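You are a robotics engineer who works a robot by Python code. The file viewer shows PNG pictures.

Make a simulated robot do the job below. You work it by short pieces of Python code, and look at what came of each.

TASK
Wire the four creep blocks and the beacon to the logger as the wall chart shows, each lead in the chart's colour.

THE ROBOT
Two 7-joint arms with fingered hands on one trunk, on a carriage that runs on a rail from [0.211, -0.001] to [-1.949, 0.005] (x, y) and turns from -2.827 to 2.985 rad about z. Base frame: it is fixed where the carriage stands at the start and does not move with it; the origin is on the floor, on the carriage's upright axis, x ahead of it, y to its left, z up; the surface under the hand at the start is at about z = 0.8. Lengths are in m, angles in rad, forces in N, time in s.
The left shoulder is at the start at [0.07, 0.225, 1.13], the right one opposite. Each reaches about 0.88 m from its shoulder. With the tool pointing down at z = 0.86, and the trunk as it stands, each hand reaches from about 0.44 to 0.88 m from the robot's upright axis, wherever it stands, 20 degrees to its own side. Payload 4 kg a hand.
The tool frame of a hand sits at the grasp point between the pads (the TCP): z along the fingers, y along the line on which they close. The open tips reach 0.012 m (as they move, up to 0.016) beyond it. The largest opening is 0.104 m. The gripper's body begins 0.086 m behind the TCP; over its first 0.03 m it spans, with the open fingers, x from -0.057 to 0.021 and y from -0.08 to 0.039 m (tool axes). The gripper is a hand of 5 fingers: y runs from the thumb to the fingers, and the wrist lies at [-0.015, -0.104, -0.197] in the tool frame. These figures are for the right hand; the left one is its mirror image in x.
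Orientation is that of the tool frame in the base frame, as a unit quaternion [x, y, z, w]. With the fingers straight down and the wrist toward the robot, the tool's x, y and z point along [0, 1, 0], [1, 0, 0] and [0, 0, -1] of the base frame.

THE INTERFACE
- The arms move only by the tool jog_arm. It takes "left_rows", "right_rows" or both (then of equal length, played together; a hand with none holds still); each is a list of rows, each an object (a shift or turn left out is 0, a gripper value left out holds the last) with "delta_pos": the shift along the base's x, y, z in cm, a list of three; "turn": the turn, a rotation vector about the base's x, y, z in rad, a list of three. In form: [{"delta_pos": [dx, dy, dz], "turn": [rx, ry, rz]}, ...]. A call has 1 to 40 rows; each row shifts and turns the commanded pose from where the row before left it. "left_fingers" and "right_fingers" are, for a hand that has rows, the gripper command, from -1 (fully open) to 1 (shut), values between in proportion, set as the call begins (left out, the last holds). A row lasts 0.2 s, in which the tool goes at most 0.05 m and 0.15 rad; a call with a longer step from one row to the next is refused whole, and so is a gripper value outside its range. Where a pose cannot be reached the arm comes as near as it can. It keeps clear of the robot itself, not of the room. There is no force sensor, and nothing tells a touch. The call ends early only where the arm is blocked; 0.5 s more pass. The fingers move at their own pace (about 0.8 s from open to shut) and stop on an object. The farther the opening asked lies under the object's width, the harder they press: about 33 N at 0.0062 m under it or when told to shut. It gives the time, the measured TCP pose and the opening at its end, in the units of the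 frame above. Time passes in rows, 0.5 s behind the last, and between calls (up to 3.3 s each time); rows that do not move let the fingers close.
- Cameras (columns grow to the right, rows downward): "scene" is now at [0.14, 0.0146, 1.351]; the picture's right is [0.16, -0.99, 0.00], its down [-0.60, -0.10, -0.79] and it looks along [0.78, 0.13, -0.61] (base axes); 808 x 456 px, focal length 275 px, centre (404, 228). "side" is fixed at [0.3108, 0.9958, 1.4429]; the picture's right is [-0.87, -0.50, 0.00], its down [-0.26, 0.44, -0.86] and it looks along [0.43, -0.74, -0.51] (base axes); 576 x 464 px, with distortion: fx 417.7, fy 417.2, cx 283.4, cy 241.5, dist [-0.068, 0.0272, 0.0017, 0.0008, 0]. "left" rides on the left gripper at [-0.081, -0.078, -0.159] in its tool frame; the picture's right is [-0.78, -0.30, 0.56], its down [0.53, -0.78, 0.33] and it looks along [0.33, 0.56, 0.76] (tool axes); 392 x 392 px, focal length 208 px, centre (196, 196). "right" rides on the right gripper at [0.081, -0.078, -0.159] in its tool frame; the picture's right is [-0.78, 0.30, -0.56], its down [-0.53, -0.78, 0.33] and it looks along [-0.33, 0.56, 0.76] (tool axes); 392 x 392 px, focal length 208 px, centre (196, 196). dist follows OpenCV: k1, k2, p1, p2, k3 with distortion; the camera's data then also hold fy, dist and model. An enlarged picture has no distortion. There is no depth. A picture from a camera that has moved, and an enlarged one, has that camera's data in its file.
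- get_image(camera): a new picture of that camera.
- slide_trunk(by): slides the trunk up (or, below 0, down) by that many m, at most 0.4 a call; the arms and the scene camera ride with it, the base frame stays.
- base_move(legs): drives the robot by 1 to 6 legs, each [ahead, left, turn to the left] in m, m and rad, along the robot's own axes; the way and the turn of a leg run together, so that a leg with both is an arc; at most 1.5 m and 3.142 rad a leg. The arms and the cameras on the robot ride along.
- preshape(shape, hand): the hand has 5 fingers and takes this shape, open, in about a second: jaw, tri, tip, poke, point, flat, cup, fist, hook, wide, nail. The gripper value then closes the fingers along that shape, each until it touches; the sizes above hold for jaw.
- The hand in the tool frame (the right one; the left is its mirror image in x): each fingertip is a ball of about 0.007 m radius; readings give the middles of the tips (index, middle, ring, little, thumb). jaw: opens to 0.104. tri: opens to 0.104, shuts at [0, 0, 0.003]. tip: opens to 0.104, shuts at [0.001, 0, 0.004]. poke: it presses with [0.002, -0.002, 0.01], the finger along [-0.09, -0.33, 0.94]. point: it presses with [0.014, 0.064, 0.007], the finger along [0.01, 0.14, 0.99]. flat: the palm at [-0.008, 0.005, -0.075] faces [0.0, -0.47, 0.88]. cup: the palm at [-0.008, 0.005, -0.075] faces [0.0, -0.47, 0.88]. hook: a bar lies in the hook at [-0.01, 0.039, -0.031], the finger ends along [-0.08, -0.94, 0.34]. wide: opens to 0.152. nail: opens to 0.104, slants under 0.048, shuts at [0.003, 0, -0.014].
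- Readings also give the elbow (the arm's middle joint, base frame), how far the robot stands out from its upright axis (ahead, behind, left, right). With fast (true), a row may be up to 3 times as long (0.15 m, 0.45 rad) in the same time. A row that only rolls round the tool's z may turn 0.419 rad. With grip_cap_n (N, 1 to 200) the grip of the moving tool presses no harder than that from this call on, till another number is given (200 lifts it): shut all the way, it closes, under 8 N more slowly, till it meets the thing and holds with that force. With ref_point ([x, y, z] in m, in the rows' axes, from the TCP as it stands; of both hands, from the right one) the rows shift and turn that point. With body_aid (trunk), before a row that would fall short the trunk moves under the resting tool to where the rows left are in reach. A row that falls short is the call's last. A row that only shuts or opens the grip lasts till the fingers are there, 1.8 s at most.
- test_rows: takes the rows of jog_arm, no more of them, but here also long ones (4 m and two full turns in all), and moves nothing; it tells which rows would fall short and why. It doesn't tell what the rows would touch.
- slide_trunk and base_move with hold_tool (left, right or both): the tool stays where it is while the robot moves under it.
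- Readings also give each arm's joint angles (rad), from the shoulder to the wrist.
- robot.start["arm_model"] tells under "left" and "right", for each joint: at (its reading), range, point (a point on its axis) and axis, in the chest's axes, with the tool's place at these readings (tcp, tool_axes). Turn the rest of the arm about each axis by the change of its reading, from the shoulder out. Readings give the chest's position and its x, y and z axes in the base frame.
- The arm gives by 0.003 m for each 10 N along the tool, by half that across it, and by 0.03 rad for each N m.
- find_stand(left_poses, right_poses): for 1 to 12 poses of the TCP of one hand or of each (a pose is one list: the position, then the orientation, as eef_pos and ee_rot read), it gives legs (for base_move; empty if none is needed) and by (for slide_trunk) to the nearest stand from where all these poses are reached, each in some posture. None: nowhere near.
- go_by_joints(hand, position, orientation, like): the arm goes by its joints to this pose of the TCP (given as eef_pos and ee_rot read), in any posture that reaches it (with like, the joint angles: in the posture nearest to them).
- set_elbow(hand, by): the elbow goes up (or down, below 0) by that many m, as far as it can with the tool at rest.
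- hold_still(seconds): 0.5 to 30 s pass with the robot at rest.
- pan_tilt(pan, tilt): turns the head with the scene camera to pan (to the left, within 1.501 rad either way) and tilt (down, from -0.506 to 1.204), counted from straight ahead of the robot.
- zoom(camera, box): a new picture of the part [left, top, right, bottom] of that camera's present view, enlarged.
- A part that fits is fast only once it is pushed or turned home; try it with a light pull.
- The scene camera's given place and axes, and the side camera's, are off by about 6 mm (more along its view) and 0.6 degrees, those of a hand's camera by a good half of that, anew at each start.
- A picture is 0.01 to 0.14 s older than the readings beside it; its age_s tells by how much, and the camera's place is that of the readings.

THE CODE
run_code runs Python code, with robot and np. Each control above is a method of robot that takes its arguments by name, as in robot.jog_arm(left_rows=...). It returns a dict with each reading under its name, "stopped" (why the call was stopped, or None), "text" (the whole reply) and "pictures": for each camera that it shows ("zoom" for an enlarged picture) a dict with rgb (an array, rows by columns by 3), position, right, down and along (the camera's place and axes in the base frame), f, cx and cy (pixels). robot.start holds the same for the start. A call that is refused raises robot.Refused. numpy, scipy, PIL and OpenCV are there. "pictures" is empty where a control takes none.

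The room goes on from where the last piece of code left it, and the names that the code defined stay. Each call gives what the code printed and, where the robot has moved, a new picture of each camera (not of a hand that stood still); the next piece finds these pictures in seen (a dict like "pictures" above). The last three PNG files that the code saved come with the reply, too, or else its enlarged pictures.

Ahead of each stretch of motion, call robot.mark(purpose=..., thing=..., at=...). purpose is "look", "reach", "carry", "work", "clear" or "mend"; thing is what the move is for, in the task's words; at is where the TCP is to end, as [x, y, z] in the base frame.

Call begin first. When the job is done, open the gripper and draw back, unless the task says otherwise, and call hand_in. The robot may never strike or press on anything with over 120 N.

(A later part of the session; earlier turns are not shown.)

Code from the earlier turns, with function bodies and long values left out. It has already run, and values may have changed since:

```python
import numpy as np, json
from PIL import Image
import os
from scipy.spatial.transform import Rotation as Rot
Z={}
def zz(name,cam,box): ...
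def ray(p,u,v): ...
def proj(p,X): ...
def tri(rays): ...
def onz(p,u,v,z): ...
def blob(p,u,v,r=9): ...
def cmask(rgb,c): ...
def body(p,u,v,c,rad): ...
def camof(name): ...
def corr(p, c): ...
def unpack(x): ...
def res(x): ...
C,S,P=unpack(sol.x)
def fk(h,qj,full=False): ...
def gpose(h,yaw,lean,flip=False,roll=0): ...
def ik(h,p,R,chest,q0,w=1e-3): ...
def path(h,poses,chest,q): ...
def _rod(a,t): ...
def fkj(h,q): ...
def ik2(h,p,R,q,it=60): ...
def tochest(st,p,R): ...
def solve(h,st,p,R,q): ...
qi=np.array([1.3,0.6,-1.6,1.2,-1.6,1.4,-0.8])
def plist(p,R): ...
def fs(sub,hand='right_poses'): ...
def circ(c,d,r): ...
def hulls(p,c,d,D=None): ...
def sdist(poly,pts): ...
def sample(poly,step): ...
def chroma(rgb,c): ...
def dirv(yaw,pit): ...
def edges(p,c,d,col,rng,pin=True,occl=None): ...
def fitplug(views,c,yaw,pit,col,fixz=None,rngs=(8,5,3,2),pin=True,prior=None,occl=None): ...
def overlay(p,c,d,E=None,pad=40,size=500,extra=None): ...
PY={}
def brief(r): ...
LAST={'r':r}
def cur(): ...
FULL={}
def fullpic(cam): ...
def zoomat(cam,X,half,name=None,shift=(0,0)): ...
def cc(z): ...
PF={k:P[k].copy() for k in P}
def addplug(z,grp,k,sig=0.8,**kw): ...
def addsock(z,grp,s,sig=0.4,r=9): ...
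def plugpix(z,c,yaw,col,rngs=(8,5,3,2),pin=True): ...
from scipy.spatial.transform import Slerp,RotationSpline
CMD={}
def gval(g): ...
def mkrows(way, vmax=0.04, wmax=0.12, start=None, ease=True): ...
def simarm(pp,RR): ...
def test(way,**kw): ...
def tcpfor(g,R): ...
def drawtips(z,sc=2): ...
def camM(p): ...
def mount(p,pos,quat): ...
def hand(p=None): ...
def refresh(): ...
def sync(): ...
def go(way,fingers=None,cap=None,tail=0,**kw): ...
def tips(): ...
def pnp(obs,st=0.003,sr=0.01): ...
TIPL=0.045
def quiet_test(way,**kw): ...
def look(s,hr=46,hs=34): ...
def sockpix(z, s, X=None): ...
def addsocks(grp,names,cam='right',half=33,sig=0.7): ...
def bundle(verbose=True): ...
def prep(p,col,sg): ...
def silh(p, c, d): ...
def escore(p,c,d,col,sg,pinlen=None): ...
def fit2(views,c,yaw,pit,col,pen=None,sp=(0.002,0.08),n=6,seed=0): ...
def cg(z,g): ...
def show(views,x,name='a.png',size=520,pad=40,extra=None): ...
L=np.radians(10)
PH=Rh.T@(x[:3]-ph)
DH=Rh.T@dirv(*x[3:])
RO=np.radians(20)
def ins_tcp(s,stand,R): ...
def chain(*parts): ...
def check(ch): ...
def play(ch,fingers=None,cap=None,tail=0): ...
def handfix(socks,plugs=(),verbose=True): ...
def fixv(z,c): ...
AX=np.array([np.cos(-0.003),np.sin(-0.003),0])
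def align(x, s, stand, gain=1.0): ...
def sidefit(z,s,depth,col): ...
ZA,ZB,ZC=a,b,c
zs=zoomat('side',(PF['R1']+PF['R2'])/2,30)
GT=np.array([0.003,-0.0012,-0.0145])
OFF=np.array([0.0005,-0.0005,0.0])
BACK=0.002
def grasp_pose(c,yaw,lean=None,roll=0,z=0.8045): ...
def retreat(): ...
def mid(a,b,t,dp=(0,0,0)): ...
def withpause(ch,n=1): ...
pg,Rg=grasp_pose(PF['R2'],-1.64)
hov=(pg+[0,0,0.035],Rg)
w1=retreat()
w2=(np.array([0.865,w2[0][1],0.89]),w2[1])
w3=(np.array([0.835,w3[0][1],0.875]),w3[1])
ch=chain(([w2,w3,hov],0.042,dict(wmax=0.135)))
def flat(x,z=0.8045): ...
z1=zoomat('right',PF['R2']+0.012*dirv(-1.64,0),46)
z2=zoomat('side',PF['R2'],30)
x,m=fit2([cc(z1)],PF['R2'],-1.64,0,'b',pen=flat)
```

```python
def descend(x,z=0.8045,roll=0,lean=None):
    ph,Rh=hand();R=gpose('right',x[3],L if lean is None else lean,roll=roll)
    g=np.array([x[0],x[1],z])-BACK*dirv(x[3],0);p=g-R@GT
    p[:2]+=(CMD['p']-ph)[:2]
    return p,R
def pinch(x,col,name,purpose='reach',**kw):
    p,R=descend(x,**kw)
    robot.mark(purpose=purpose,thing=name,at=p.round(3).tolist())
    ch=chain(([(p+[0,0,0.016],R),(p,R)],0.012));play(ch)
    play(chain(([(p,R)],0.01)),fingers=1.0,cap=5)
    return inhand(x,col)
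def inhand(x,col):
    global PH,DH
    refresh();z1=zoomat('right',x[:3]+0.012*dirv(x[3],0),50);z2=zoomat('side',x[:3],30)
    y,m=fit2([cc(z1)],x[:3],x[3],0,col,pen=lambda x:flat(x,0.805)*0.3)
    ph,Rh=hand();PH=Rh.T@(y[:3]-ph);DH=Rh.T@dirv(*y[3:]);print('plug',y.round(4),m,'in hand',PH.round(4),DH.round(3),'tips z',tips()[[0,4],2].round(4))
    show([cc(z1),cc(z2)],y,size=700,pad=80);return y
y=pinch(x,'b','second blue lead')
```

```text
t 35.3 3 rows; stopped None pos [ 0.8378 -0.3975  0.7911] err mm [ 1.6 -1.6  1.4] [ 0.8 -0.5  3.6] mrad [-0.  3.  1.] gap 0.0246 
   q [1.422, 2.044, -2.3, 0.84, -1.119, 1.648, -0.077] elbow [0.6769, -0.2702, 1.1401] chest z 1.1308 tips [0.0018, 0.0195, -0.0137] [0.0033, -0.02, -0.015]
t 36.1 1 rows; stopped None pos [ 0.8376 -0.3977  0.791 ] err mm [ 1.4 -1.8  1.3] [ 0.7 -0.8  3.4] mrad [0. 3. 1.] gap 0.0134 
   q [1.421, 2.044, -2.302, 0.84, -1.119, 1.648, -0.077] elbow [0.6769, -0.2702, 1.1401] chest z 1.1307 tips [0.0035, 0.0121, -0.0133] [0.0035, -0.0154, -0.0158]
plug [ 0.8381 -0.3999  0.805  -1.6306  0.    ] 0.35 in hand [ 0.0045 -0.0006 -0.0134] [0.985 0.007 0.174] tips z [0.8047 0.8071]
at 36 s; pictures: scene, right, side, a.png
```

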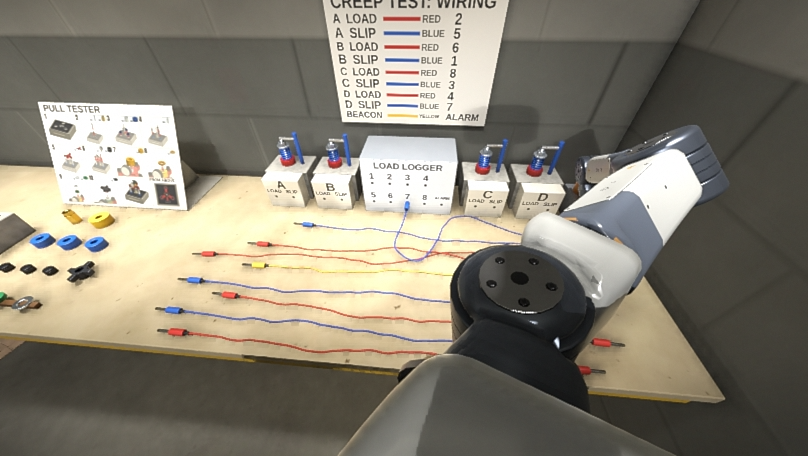

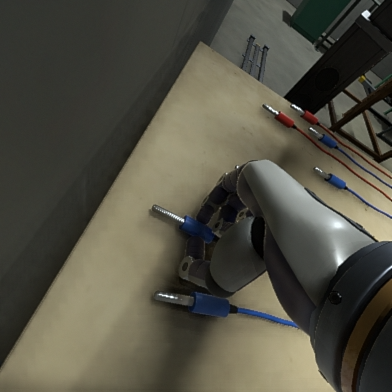

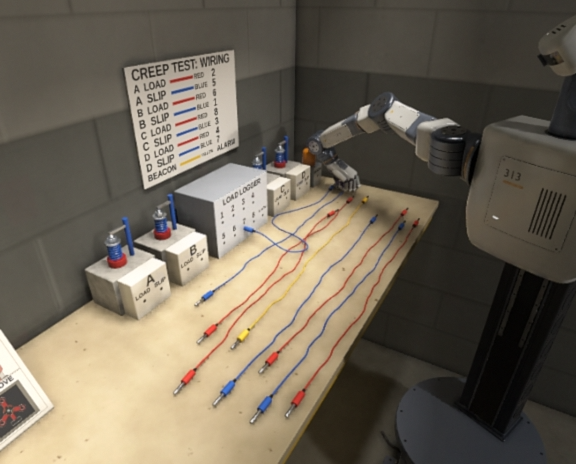

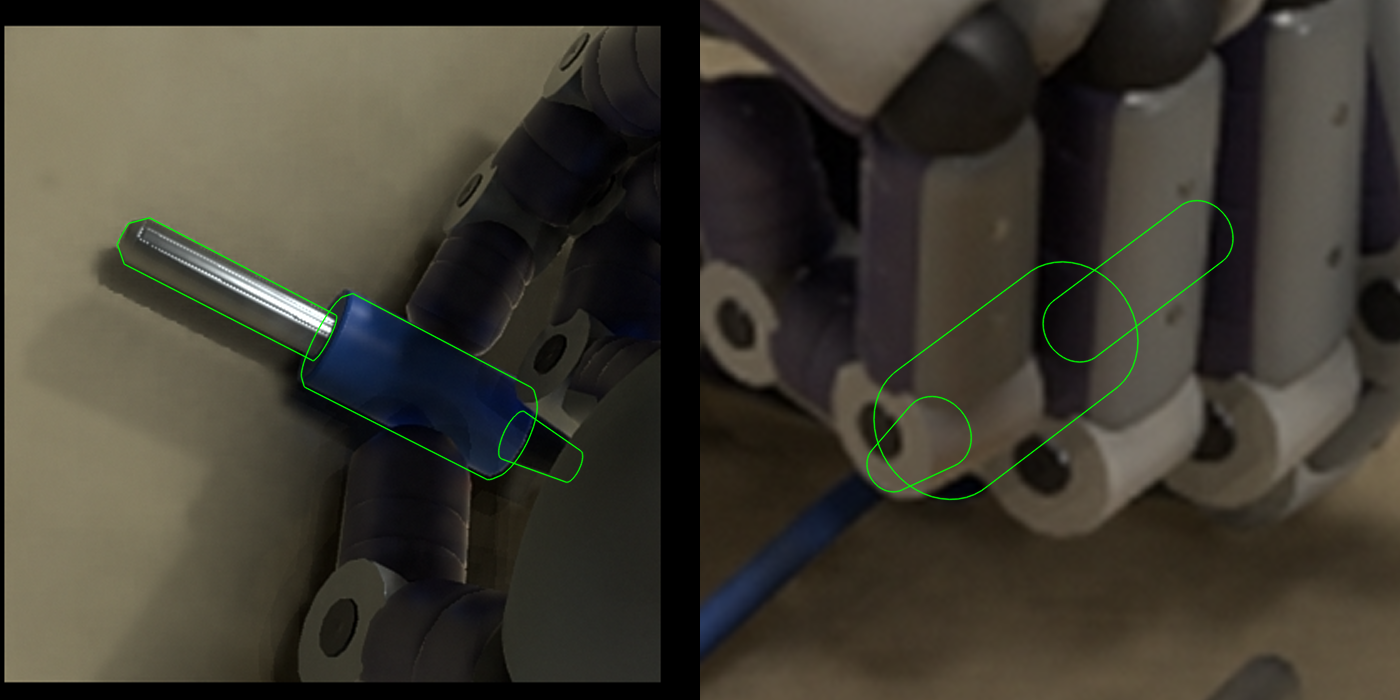

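```python
STAND=0.032
def carry(s,via,name,roll=None,stand=None,vmax=0.036,wmax=0.11):
    R=gpose('right',0,L,roll=RO if roll is None else roll)
    pe=ins_tcp(s,STAND if stand is None else stand,R)-OFF+[0,0,0.001]
    ch=chain(([(CMD['p']+[0,0,0.024],CMD['R'])],0.0081),(via+[(pe,R)],vmax,dict(wmax=wmax)))
    assert check(ch)
    robot.mark(purpose='carry',thing=name,at=ins_tcp(s,0,R).round(3).tolist())
    return play(ch)
def measure(s,col,socks,plugs=(),scene=False,n=10):
    global PH,DH
    z1,z2,z3=look(s,58,34)
    cfix=handfix(socks,plugs)
    ph,Rh=hand(corr(FULL['right'],cfix));d0=Rh@DH
    V=[fixv(z1,cfix),cc(z2)]
    x,m=fit2(V,ph+Rh@PH,np.arctan2(d0[1],d0[0]),np.arcsin(d0[2]),col,n=n,sp=(0.0015,0.06))
    print('plug',x.round(4),m,'in hand',(Rh.T@(x[:3]-ph)).round(4),(Rh.T@dirv(*x[3:])).round(3),'tip-socket mm',((x[:3]+TIPL*dirv(*x[3:])-S[s])*1e3).round(1))
    show(V,x,size=750,pad=60,extra=S[s]);LAST['V']=V;LAST['hand']=(ph,Rh);return x
V_=lambda p,yaw,roll=0:(np.array(p,float),gpose('right',np.radians(yaw),L,roll=np.radians(roll)))
r=carry('5',[V_([0.825,-0.30,0.875],-65,5),V_([0.835,-0.03,0.89],-15,20),V_([0.862,0.175,0.86],0,20)],'second blue lead')
x=measure('5','b',['1','2','3','5','6','BS'])
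```

```text
24 rows ok | model err 0.0000 margin 0.14 elbow max x 0.77 min y -0.28 min z 1.05 wrist max x 0.94 min z 0.98
t 41.4 24 rows; stopped None pos [0.8843 0.2104 0.8255] err mm [ 2. -1.  0.] [ 1.3 -0.5  0. ] mrad [-2. -2.  1.] gap 0.0078 
   q [0.976, 1.354, -1.138, 1.639, -1.88, 1.712, -0.037] elbow [0.7781, -0.0694, 1.0886] chest z 1.1327 tips [0.0032, 0.0103, -0.0127] [0.0027, -0.0143, -0.0153]
1 [ 8.2 -2.4] 1.09; 2 [-1.5 20.4] 0.1; 3 [12.3 -8.5] 1.13; 5 [ 6.3 -1.3] 1.04; 6 [ 7.3 -2.5] 1.05; BS [3.8 2.7] 1.04; 
 fix [-0.4 -1.3 -1.2 -1.  -0.   1.1] res [ 0.3 -0.1 -0.4  0.2 -0.   0.  -0.1 -0.2 -0.   0. ]
plug [ 0.8877  0.207   0.8357  0.0121 -0.0174] 0.3 in hand [ 0.0048 -0.0005 -0.0115] [ 0.981 -0.002  0.195] tip-socket mm [-29.2   1.2  -2.7]
at 42 s; pictures: scene, right, side, a.png
```

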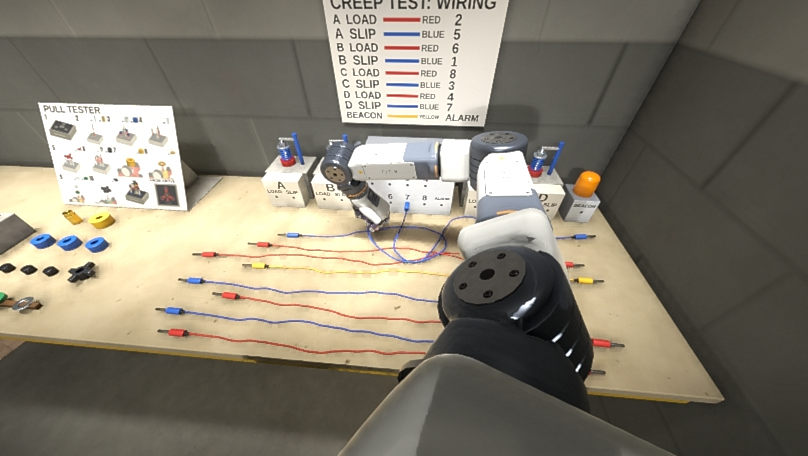

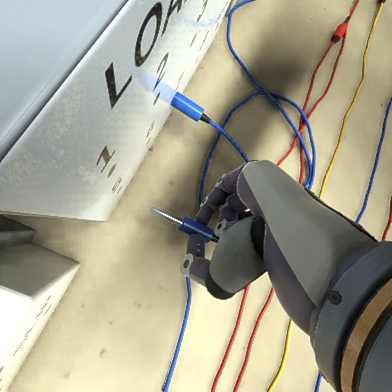

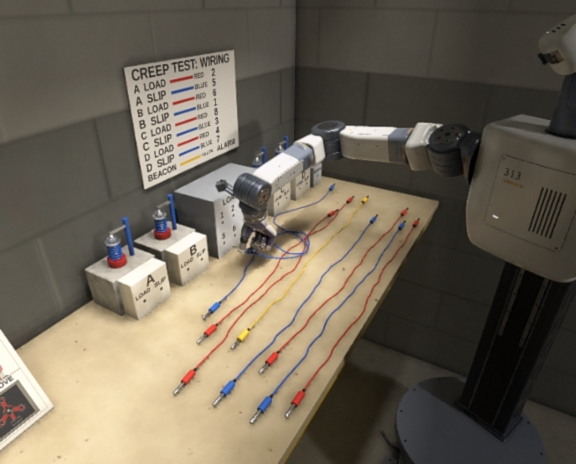

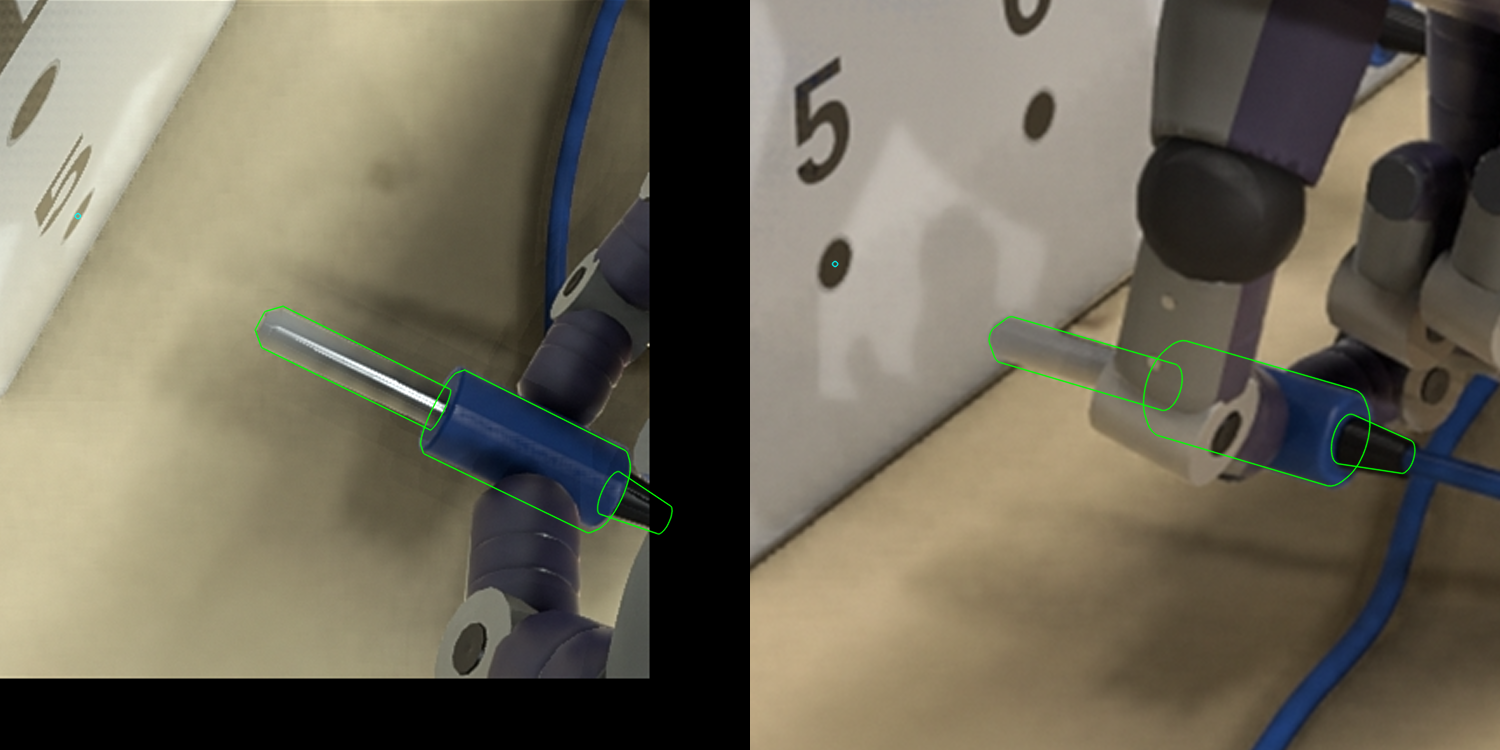

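```python
def mouthcheck(s,col,x):
    # side view only: the plug keeps its fitted attitude; report the miss across the side camera's ray
    refresh();z2=zoomat('side',S[s]-0.025*AX,30);v=cc(z2);c0=S[s]-(TIPL+0.003)*AX
    o,d=ray(v,*proj(v,c0))
    y,m=fit2([v],c0,-0.003,0,col,n=8,sp=(0.0012,0.02),pen=lambda y:(((y[:3]-c0)@d)/0.001)**2*0.05+(((y[3]+0.003)/0.02)**2+(y[4]/0.02)**2)*0.01)
    e=y[:3]+TIPL*dirv(*y[3:])-S[s]
    # slide along the ray to the nearest point on the socket's axis
    t=-(e[1:]@d[1:])/(d[1:]@d[1:]);e2=e+t*d
    print('tip-socket mm',(e*1e3).round(1),'least miss',(e2*1e3).round(1),'yaw,pitch',y[3:].round(3),m)
    show([v],y,size=800,pad=70,extra=S[s]);return e2
def tomouth(x,s,name):
    pe,Re=align(x,s,0.003)
    robot.mark(purpose='work',thing=name,at=(pe+0.034*AX).round(3).tolist())
    return play(chain(([(pe-0.012*AX,Re),(pe,Re)],0.011,dict(ease=False))))
r=tomouth(x,'5','second blue lead')
e=mouthcheck('5','b',x)
```

```text
t 42.9 3 rows; stopped None pos [0.912  0.2114 0.8285] err mm [3.3 0.5 1.2] [ 2.6 -0.4  0.5] mrad [-6.  3.  1.] gap 0.0078 
   q [0.993, 1.332, -1.129, 1.543, -1.906, 1.719, -0.098] elbow [0.7779, -0.0606, 1.0853] chest z 1.1327 tips [0.0032, 0.0103, -0.0127] [0.0027, -0.0143, -0.0153]
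tip-socket mm [-1.5  0.6  1.2] least miss [-0.8 -0.3  0.4] yaw,pitch [0.004 0.002] 0.24
at 43 s; pictures: scene, right, side, a.png
```

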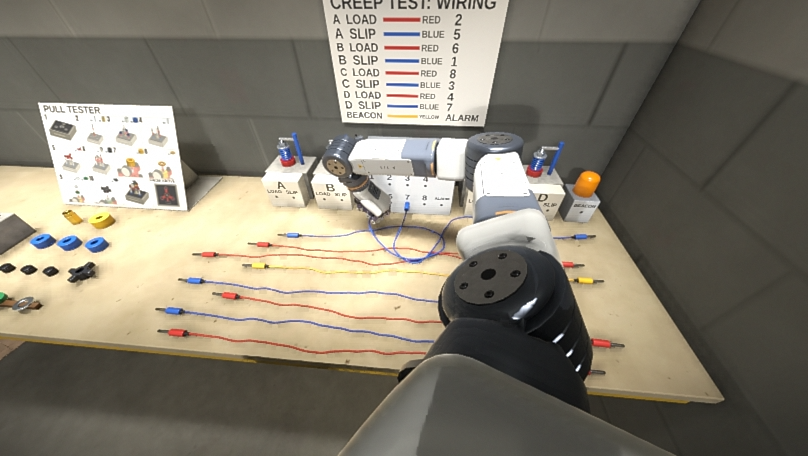

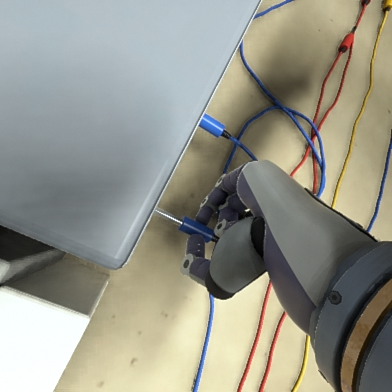

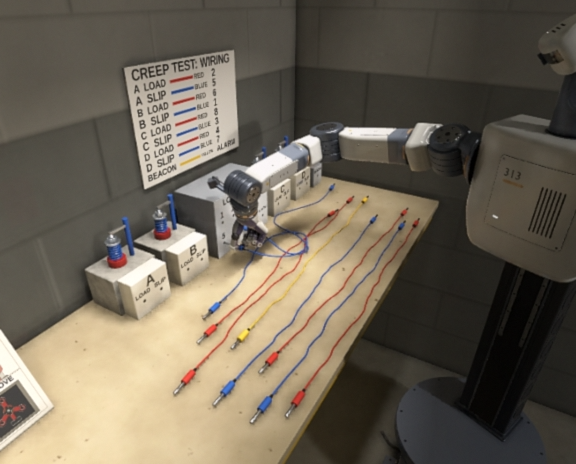

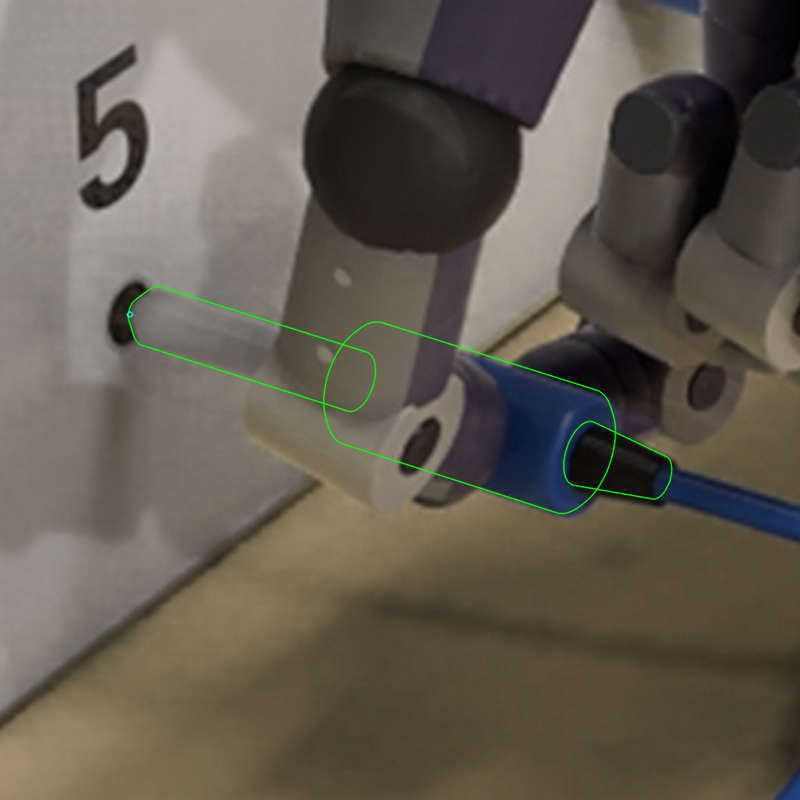

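```python
def push(e,s,col,depth=0.037,cap=22):
    R=CMD['R'];p=CMD['p']-[0,e[1]*0.7,e[2]*0.7];p0=p-e[0]*AX
    play(chain(([(p0+0.005*AX,R)],0.004,dict(ease=False)),([(p0+(depth-0.006)*AX,R)],0.0066,dict(ease=False)),([(p0+depth*AX,R)],0.003,dict(ease=False))),fingers=1.0,cap=cap)
    return seat(s,col,'a.png')
def seat(s,col,name='a.png'):
    refresh();z2=zoomat('side',S[s]-0.02*AX,30);x=sidefit(z2,s,0.029,col);show([cc(z2)],x,name,size=600,pad=80)
    return (x[0]+TIPL-S[s][0])*1e3
def pull(s,col):
    play(chain(([(CMD['p']-0.007*AX,CMD['R'])],0.0035)),fingers=1.0,cap=2.5)
    return seat(s,col,'b.png')
d=push(e,'5','b')
if d>29.8: d=pull('5','b')
```

```text
t 44.9 8 rows; stopped None pos [0.9454 0.2109 0.8279] err mm [-1.2 -0.1  0.9] [-4.2 -0.7  0.4] mrad [-9.  2.  1.] gap 0.0063 
   q [1.012, 1.295, -1.124, 1.403, -1.934, 1.707, -0.206] elbow [0.776, -0.0539, 1.0802] chest z 1.1334 tips [0.0041, 0.0102, -0.0131] [0.0014, -0.0115, -0.0161]
depth mm 28.1 dz 0.2 yaw,pitch [ 0.001 -0.006] 0.17
at 45 s; pictures: scene, right, side, a.png
```

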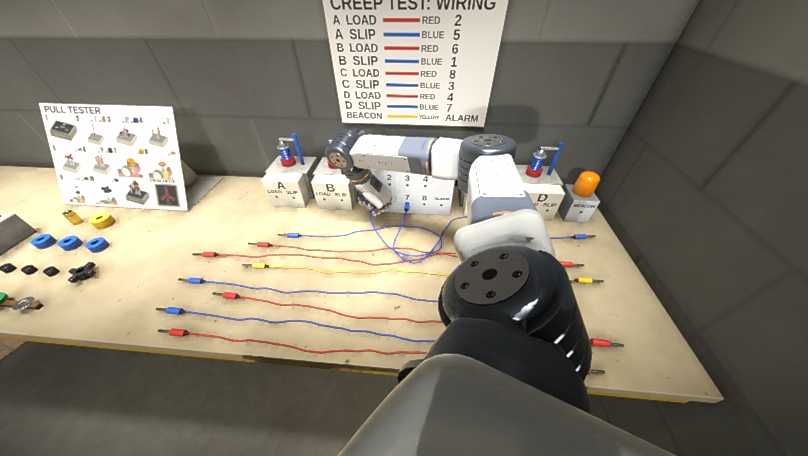

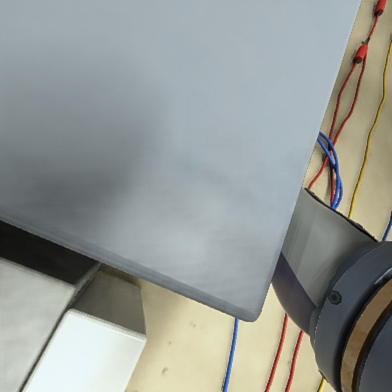

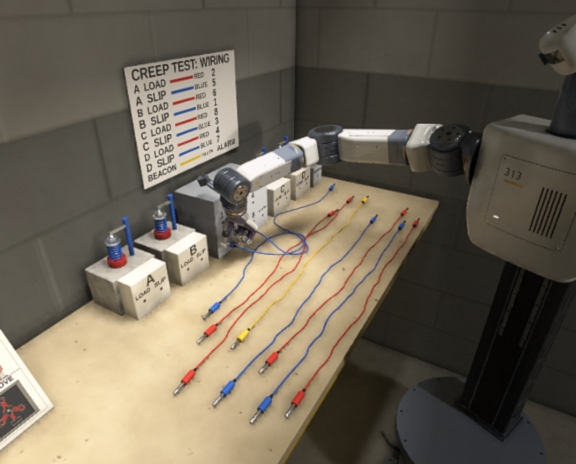

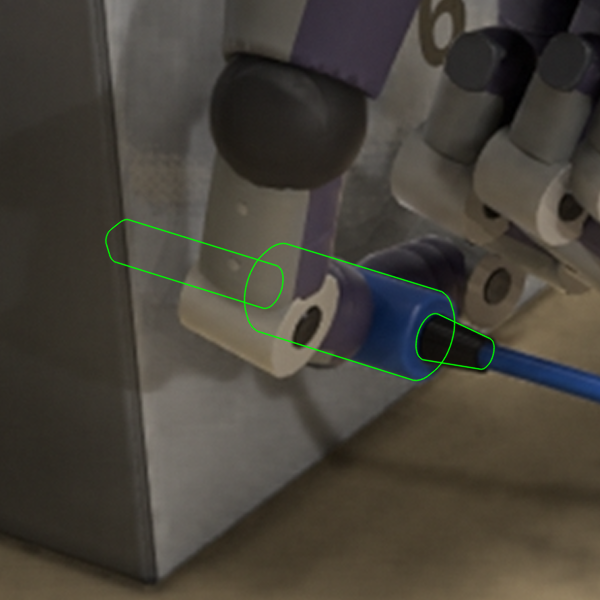

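```python
def more(s,col,mm=3,cap=28):
    play(chain(([(CMD['p']+mm*1e-3*AX,CMD['R'])],0.0016)),fingers=1.0,cap=cap);return seat(s,col)
d=more('5','b')
if d>30: d=pull('5','b')
```

```text
t 45.8 2 rows; stopped None pos [0.9466 0.2102 0.8274] err mm [-2.9 -0.8  0.4] [-4.9 -0.7  1.1] mrad [-8.  1. -0.] gap 0.0064 
   q [1.014, 1.292, -1.124, 1.389, -1.937, 1.707, -0.215] elbow [0.7779, -0.0496, 1.0816] chest z 1.1334 tips [0.0041, 0.0102, -0.0131] [0.0027, -0.0116, -0.0161]
depth mm 30.8 dz 0.3 yaw,pitch [ 0.004 -0.014] 0.17
t 46.7 2 rows; stopped None pos [0.9444 0.2093 0.8264] err mm [ 1.9 -1.8 -0.7] [0.8 0.1 2.2] mrad [-5. -2.  2.] gap 0.0066 
   q [1.009, 1.302, -1.122, 1.414, -1.936, 1.705, -0.202] elbow [0.7771, -0.0517, 1.0825] chest z 1.1336 tips [0.0032, 0.01, -0.0136] [0.0028, -0.0144, -0.0148]
depth mm 31.2 dz 0.2 yaw,pitch [ 0.003 -0.006] 0.17
at 47 s; pictures: scene, side, a.png, b.png
```

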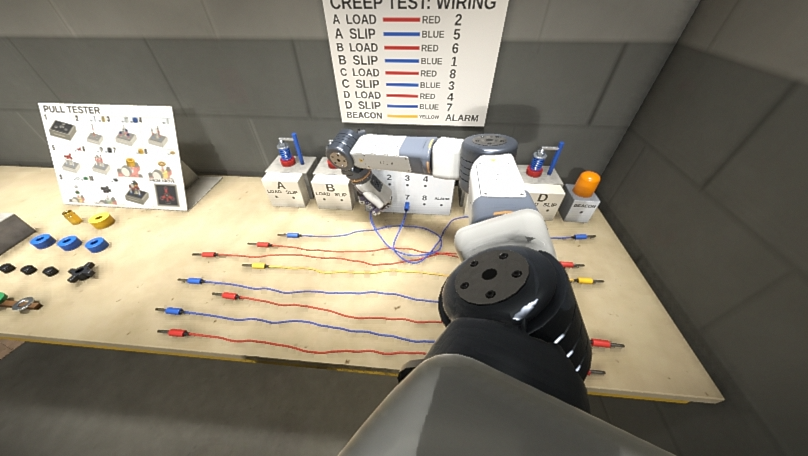

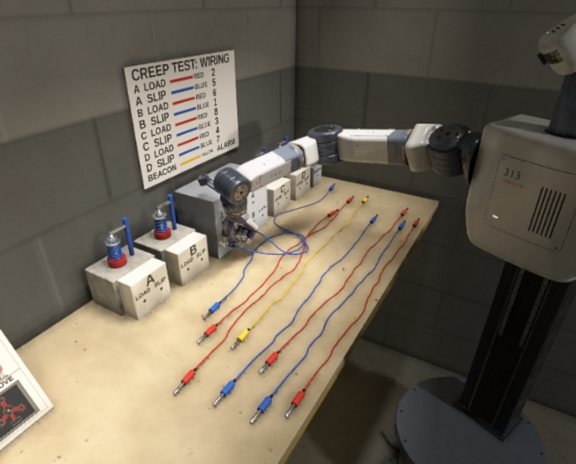

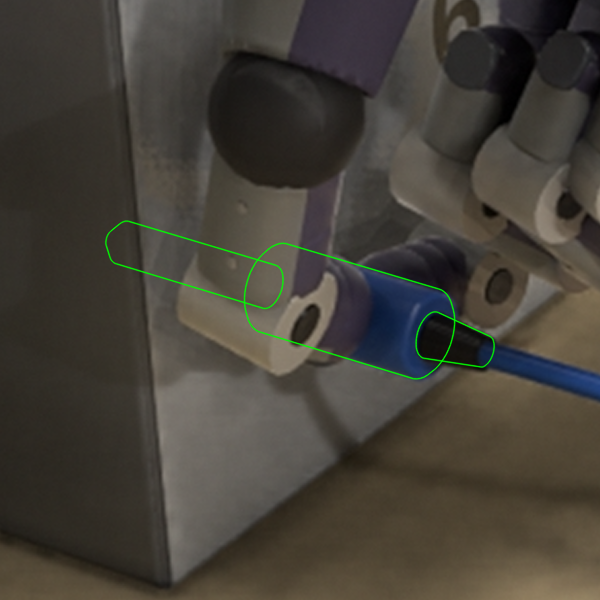

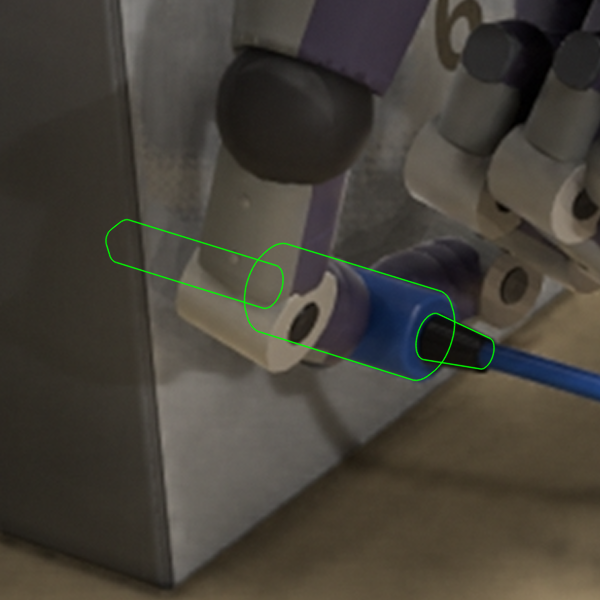

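```python
V=LAST['V'];ph,Rh=LAST['hand']
Image.fromarray(V[0]['rgb']).resize((784,784),Image.BICUBIC).save('a.png')
zs=zoomat('side',np.array([0.84,0.415,0.805]),32);zc=zoomat('scene',np.array([0.84,0.415,0.805]),60)
X0=onz(cc(zc),*body(zc,404,228,'b',4)[0],0.8045);print(X0)
x,m=fit2([cc(zs),cg(zc,'scene1')],X0,1.65,0,'b',pen=flat);print(x.round(4),m);XL1=x
show([cc(zs),cc(zc)],x,'b.png',pad=150)
zk=zoomat('scene',S['5']+[-0.03,0,0.02],50);Image.fromarray(zk['rgb']).save('c.png')
```

```text
[0.83566573 0.4175612  0.8045    ]
[ 8.3590e-01  4.1610e-01  8.0450e-01  1.6086e+00 -2.0000e-04] 0.57
at 47 s; pictures: a.png, b.png, c.png
```

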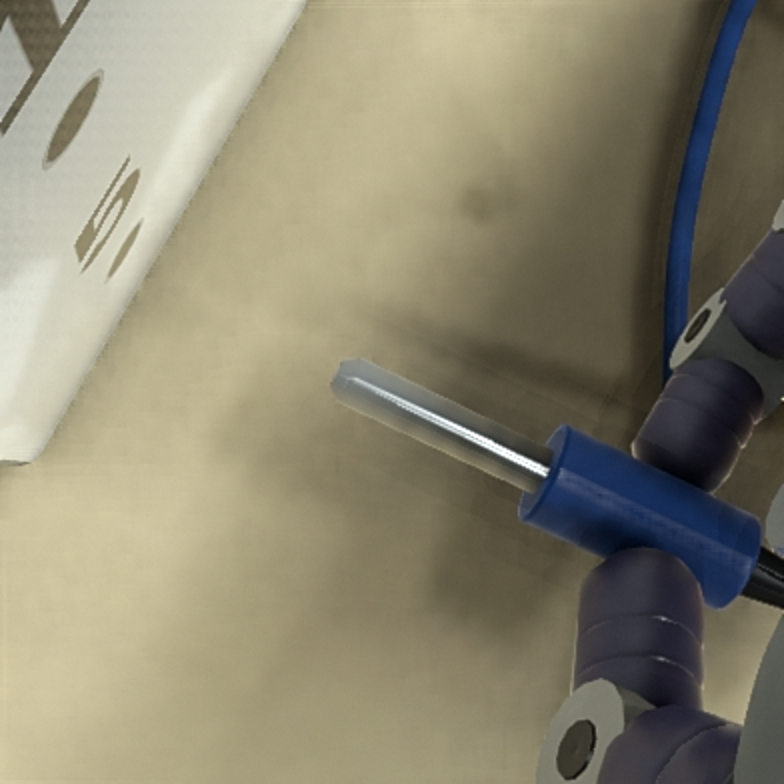

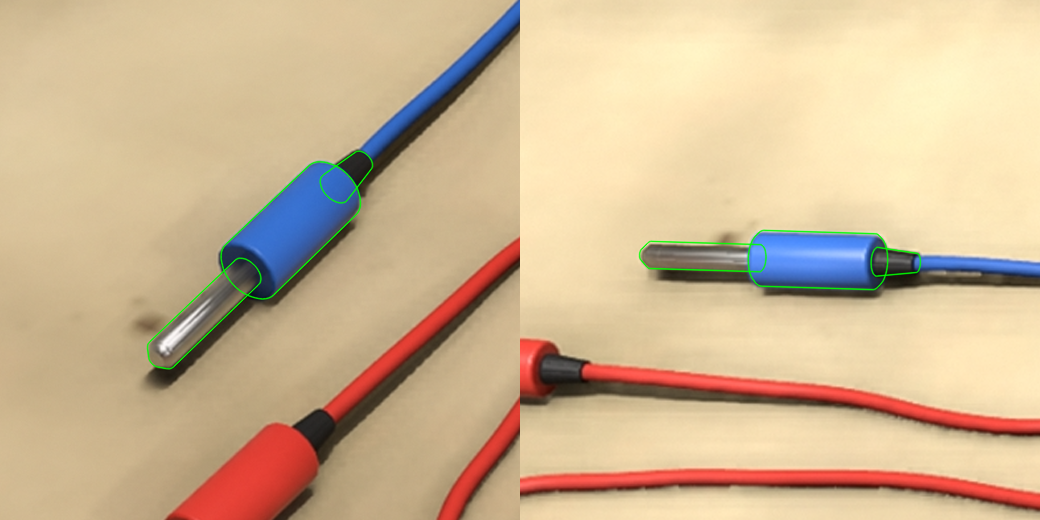

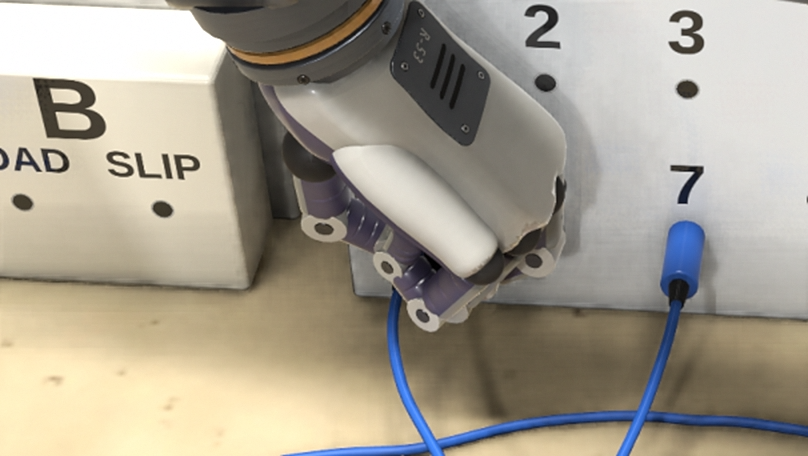

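```python
vk=cg(zk,'scene1');pc=S['5']-0.015*AX;Rh=CMD['R'];ph=pc-Rh@np.array([0.003,-0.0005,-0.0125])
KN={}
for nm,uv,xs in [('thumb IP',(324,228),-0.0055),('idx PIP',(537,260),-0.0045),('little PIP',(424,316),-0.052),('little DIP',(387,266),-0.047),('thumb MCP',(305,155),0.0)]:
    o,d=ray(vk,*uv);o2=Rh.T@(o-ph);d2=Rh.T@d;X=o2+d2*(xs-o2[0])/d2[0];KN[nm]=X;print(nm,X.round(4),'world rel. plug',(Rh@X+ph-pc).round(4))
kn={'thIP':([0.003,-0.037,-0.018],0.008),'thMCP':([0.0,-0.040,-0.046],0.011),'iDIP':([0.003,0.027,-0.018],0.0065),'iPIP':([0.003,KN['idx PIP'][1],KN['idx PIP'][2]],0.0075)}
for ro in (0,5,10,15,20,25,35):
    R=gpose('right',0,L,roll=np.radians(ro));o=[]
    for sp in (0.05,0.054):
      for nm,(X,rad) in kn.items():
        w=R@(np.array(X)-[0.004,-0.0005,-0.012]);o.append('%s %.0f'%(nm,(np.hypot(abs(w[1])-sp,w[2])-rad-0.007)*1e3))
    print(ro,o)
for hd in (68,80,90,100):
  for cz in (1.05,1.13):
    st=(0.209,np.radians(hd),cz);out=[]
    for s,ro in [('AS',20),('AS',30),('AL',15),('AL',20),('AL',35)]:
        R=gpose('right',0,L,roll=np.radians(ro));p=ins_tcp(s,-0.04,R);q,e_,m,ps=solve('right',st,p,R,qi)
        out.append('%s/%d: %.3f'%(s,ro,np.linalg.norm(p+R@[-0.015,-0.1045,-0.197]-ps[1])))
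    print(hd,cz,out)
```

```text
thumb IP [-0.0055 -0.0333 -0.0174] world rel. plug [-0.009   0.0298  0.0142]
idx PIP [-0.0045  0.0424 -0.0376] world rel. plug [-0.0126 -0.0481  0.0071]
little PIP [-0.052   0.0083 -0.0474] world rel. plug [-0.0608 -0.0159  0.0193]
little DIP [-0.047  -0.0091 -0.0609] world rel. plug [-0.0584 -0.0044  0.0386]
thumb MCP [ 0.     -0.0473 -0.0463] world rel. plug [-0.0091  0.0329  0.0466]
0 ['thIP -0', 'thMCP 16', 'iDIP 10', 'iPIP 12', 'thIP 3', 'thMCP 18', 'iDIP 14', 'iPIP 13']
5 ['thIP 2', 'thMCP 21', 'iDIP 9', 'iPIP 7', 'thIP 5', 'thMCP 22', 'iDIP 13', 'iPIP 9']
10 ['thIP 4', 'thMCP 25', 'iDIP 8', 'iPIP 3', 'thIP 8', 'thMCP 26', 'iDIP 12', 'iPIP 4']
15 ['thIP 7', 'thMCP 29', 'iDIP 9', 'iPIP -1', 'thIP 10', 'thMCP 30', 'iDIP 13', 'iPIP -0']
20 ['thIP 10', 'thMCP 32', 'iDIP 9', 'iPIP -6', 'thIP 13', 'thMCP 34', 'iDIP 13', 'iPIP -4']
25 ['thIP 13', 'thMCP 36', 'iDIP 10', 'iPIP -10', 'thIP 16', 'thMCP 38', 'iDIP 14', 'iPIP -8']
35 ['thIP 20', 'thMCP 43', 'iDIP 13', 'iPIP -10', 'thIP 23', 'thMCP 46', 'iDIP 17', 'iPIP -8']
68 1.05 ['AS/20: 0.690', 'AS/30: 0.664', 'AL/15: 0.745', 'AL/20: 0.731', 'AL/35: 0.690']
68 1.13 ['AS/20: 0.696', 'AS/30: 0.669', 'AL/15: 0.750', 'AL/20: 0.736', 'AL/35: 0.696']
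80 1.05 ['AS/20: 0.655', 'AS/30: 0.630', 'AL/15: 0.707', 'AL/20: 0.694', 'AL/35: 0.655']
80 1.13 ['AS/20: 0.661', 'AS/30: 0.636', 'AL/15: 0.713', 'AL/20: 0.700', 'AL/35: 0.661']
90 1.05 ['AS/20: 0.634', 'AS/30: 0.611', 'AL/15: 0.684', 'AL/20: 0.671', 'AL/35: 0.634']
90 1.13 ['AS/20: 0.640', 'AS/30: 0.617', 'AL/15: 0.690', 'AL/20: 0.677', 'AL/35: 0.640']
100 1.05 ['AS/20: 0.621', 'AS/30: 0.600', 'AL/15: 0.668', 'AL/20: 0.656', 'AL/35: 0.622']
100 1.13 ['AS/20: 0.628', 'AS/30: 0.606', 'AL/15: 0.674', 'AL/20: 0.662', 'AL/35: 0.628']
at 47 s; pictures: none, as the robot has not moved
```

```python
def release(name,gap=0.024):
    w1=retreat();robot.mark(purpose='clear',thing=name,at=w1[0].round(3).tolist())
    return play(withpause(chain(([w1],0.016))),fingers=gval(gap))
def locate(X0,yaw,col,scene=True,half=30):
    refresh();zs=zoomat('side',X0,half);V=[cc(zs)]
    if scene: zc=zoomat('scene',X0,60);V.append(cg(zc,'scene1'))
    x,m=fit2(V,X0,yaw,0,col,pen=flat,n=8,sp=(0.003,0.08));print('located',x.round(4),m);show(V,x,'c.png',pad=150);return x
def reach(x,via,name,roll=0,h=0.035,fingers=None,purpose='reach',lean=None):
    pg,Rg=grasp_pose(x[:3],x[3],roll=roll,lean=lean);ch=chain((via+[(pg+[0,0,h],Rg)],0.042,dict(wmax=0.135)))
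    assert check(ch)
    robot.mark(purpose=purpose,thing=name,at=pg.round(3).tolist());return play(ch,fingers=fingers)
def spot(x,col):
    refresh();z1=zoomat('right',x[:3]+0.012*dirv(x[3],0),46);z2=zoomat('side',x[:3],30)
    y,m=fit2([cc(z1)],x[:3],x[3],0,col,pen=flat,n=8,sp=(0.003,0.08));print('spot',y.round(4),m)
    show([cc(z1),cc(z2)],y,size=700,pad=100);return y
x=locate(np.array([0.893,-0.375,0.8045]),-1.44,'b')
release('second blue lead')
r=reach(x,[V_([0.865,0.05,0.895],-10,20),V_([0.86,-0.28,0.885],-62,12)],'first blue lead',roll=np.radians(9),h=0.04)
x=spot(x,'b')
zs=zoomat('side',np.array([0.97,-0.33,0.95]),48);Image.fromarray(zs['rgb']).resize((1152,922),Image.BICUBIC).save('b.png')
```

```text
located [ 0.8928 -0.3752  0.8045 -1.4229 -0.0041] 0.73
t 48.5 3 rows; stopped None pos [0.93   0.2015 0.8522] err mm [ 2.9 -0.2 -0.6] [ 2.1 -1.1  0.2] mrad [-7. -2.  1.] gap 0.0242 
   q [1.025, 1.356, -1.101, 1.513, -1.906, 1.759, -0.162] elbow [0.7787, -0.0665, 1.0928] chest z 1.1335 tips [0.0017, 0.0193, -0.0134] [0.0026, -0.0199, -0.0151]
15 rows ok | model err 0.0000 margin 0.26 elbow max x 0.78 min y -0.26 min z 1.10 wrist max x 0.96 min z 1.04
t 51.9 15 rows; stopped None pos [ 0.8957 -0.3741  0.8301] err mm [ 2.6 -1.9  0.4] [ 2.3 -0.2  1.6] mrad [1. 7. 4.] gap 0.0244 
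   q [1.237, 2.07, -2.007, 0.967, -1.223, 1.557, -0.122] elbow [0.6757, -0.268, 1.1724] chest z 1.1311 tips [0.0017, 0.0193, -0.0134] [0.0026, -0.0199, -0.0151]
spot [ 0.8914 -0.3744  0.8045 -1.4426 -0.    ] 0.4
at 52 s; pictures: scene, right, side, c.png, a.png, b.png
```

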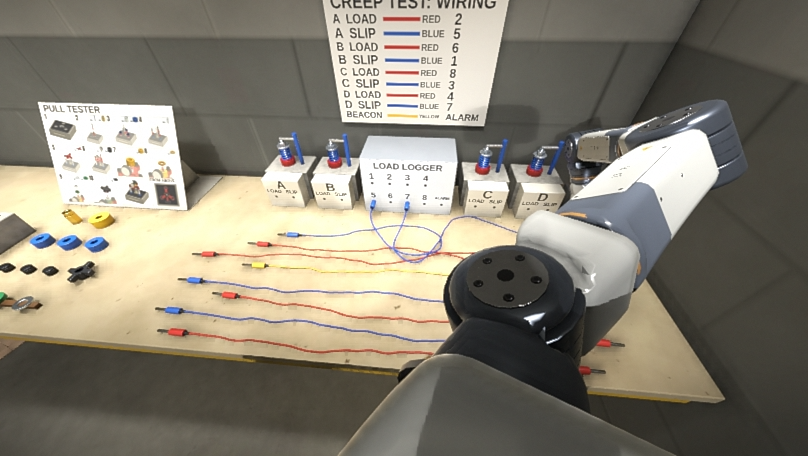

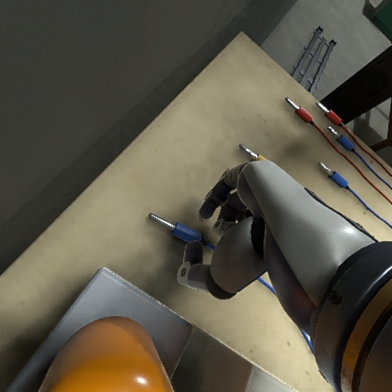

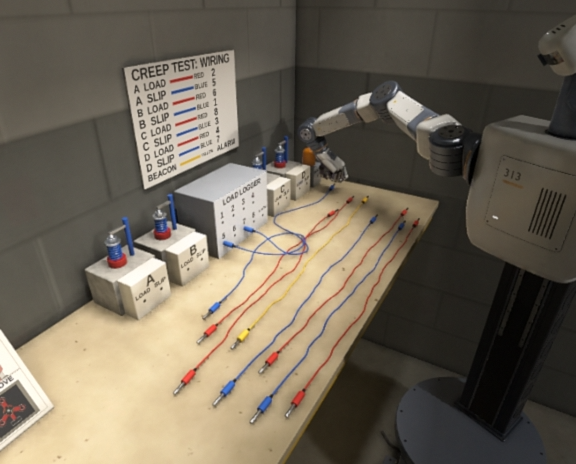

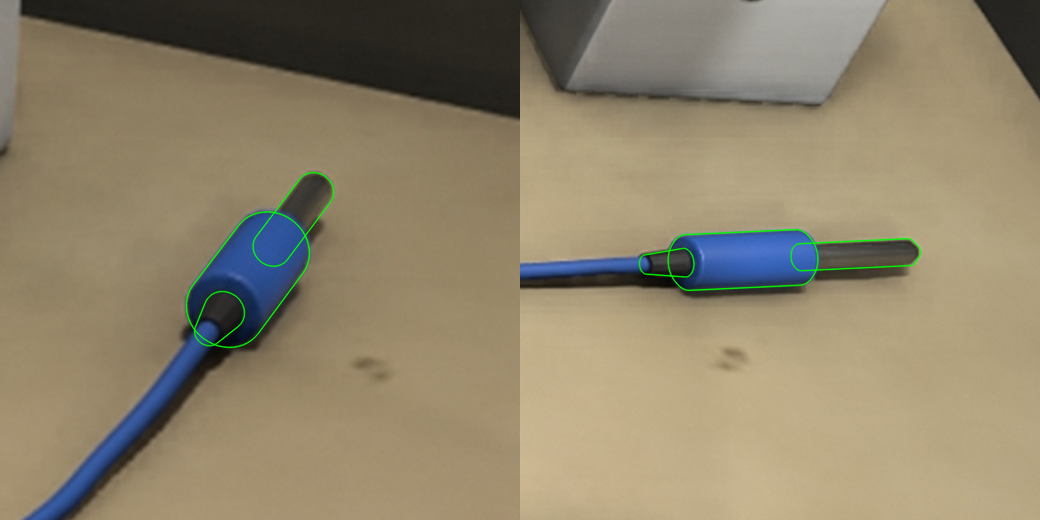

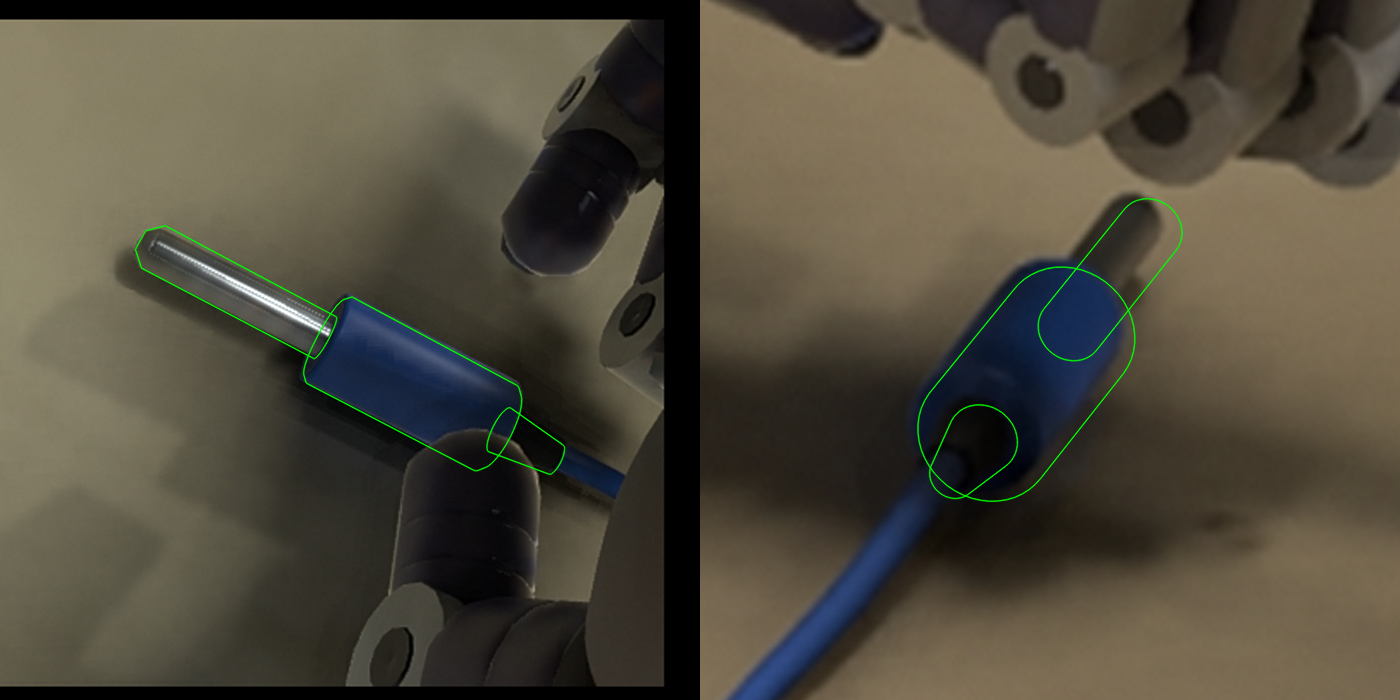

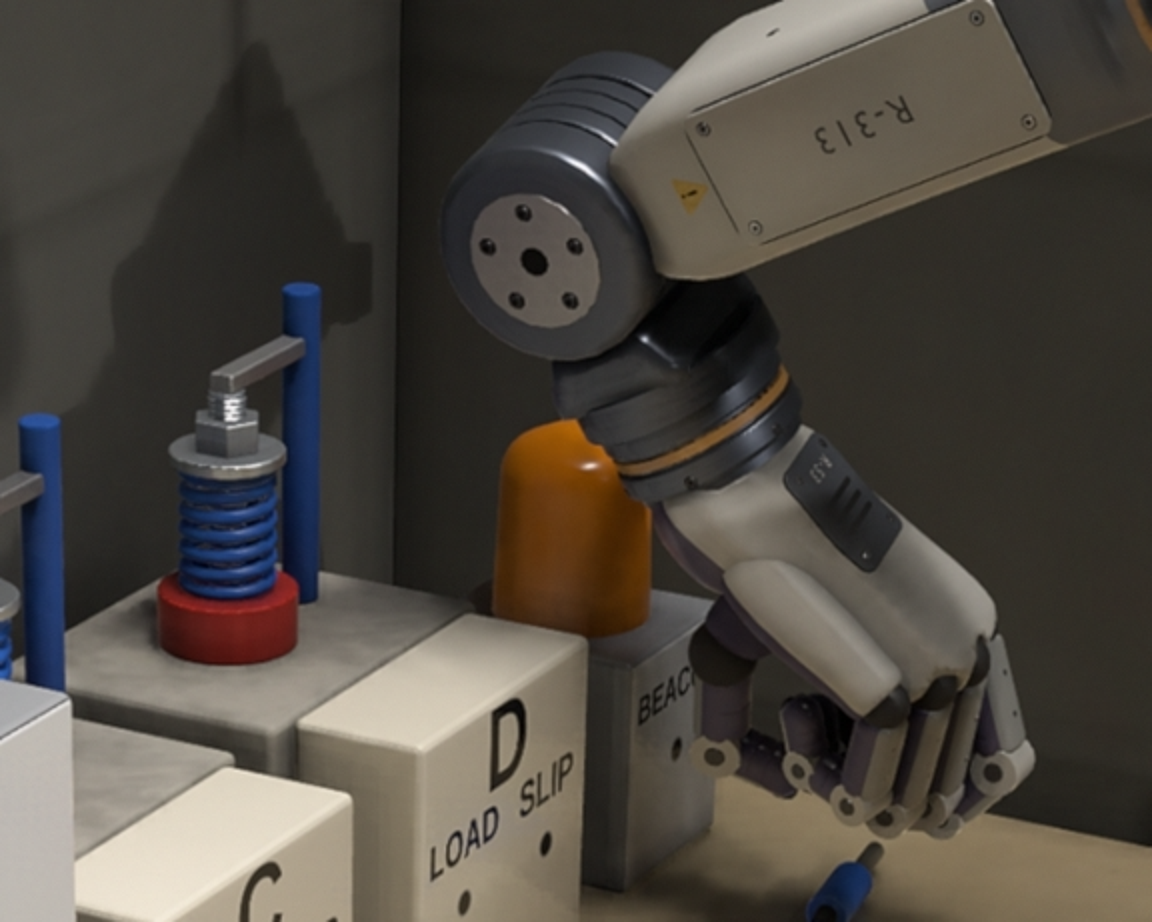

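```python
y=pinch(x,'b','first blue lead',roll=np.radians(9),z=0.8062)
os.replace('a.png','b.png')
if 0.009<LAST['r']['right_finger_gap']<0.017 and abs(PH[2]+0.0125)<0.003:
    r=carry('DS',[V_([0.868,-0.335,0.835],-42,13)],'first blue lead',roll=np.radians(15),vmax=0.025,wmax=0.12)
    x=measure('DS','b',['DL','DS','BE','CS'])
```

```text
t 53.1 4 rows; stopped None pos [ 0.8903 -0.3715  0.794 ] err mm [ 0.8 -1.5  2.6] [-1.1  0.6  3.2] mrad [-2.  8.  4.] gap 0.024 
   q [1.321, 2.028, -2.159, 0.939, -1.185, 1.489, -0.106] elbow [0.682, -0.2635, 1.1561] chest z 1.1322 tips [0.0013, 0.0177, -0.0148] [0.0026, -0.0199, -0.0151]
t 54.5 1 rows; stopped None pos [ 0.8893 -0.3724  0.7948] err mm [-0.2 -2.5  3.4] [-1.5  0.6  3.1] mrad [-2. 12.  5.] gap 0.0096 
   q [1.321, 2.028, -2.159, 0.939, -1.183, 1.491, -0.106] elbow [0.6827, -0.2625, 1.1524] chest z 1.132 tips [0.0044, 0.0074, -0.0128] [0.0019, -0.0183, -0.0149]
plug [ 8.9160e-01 -3.7580e-01  8.0490e-01 -1.4274e+00 -7.0000e-04] 0.4 in hand [ 0.0053 -0.0032 -0.009 ] [ 0.984 -0.01   0.176] tips z [0.807  0.8123]
at 54 s; pictures: scene, right, side, b.png
```

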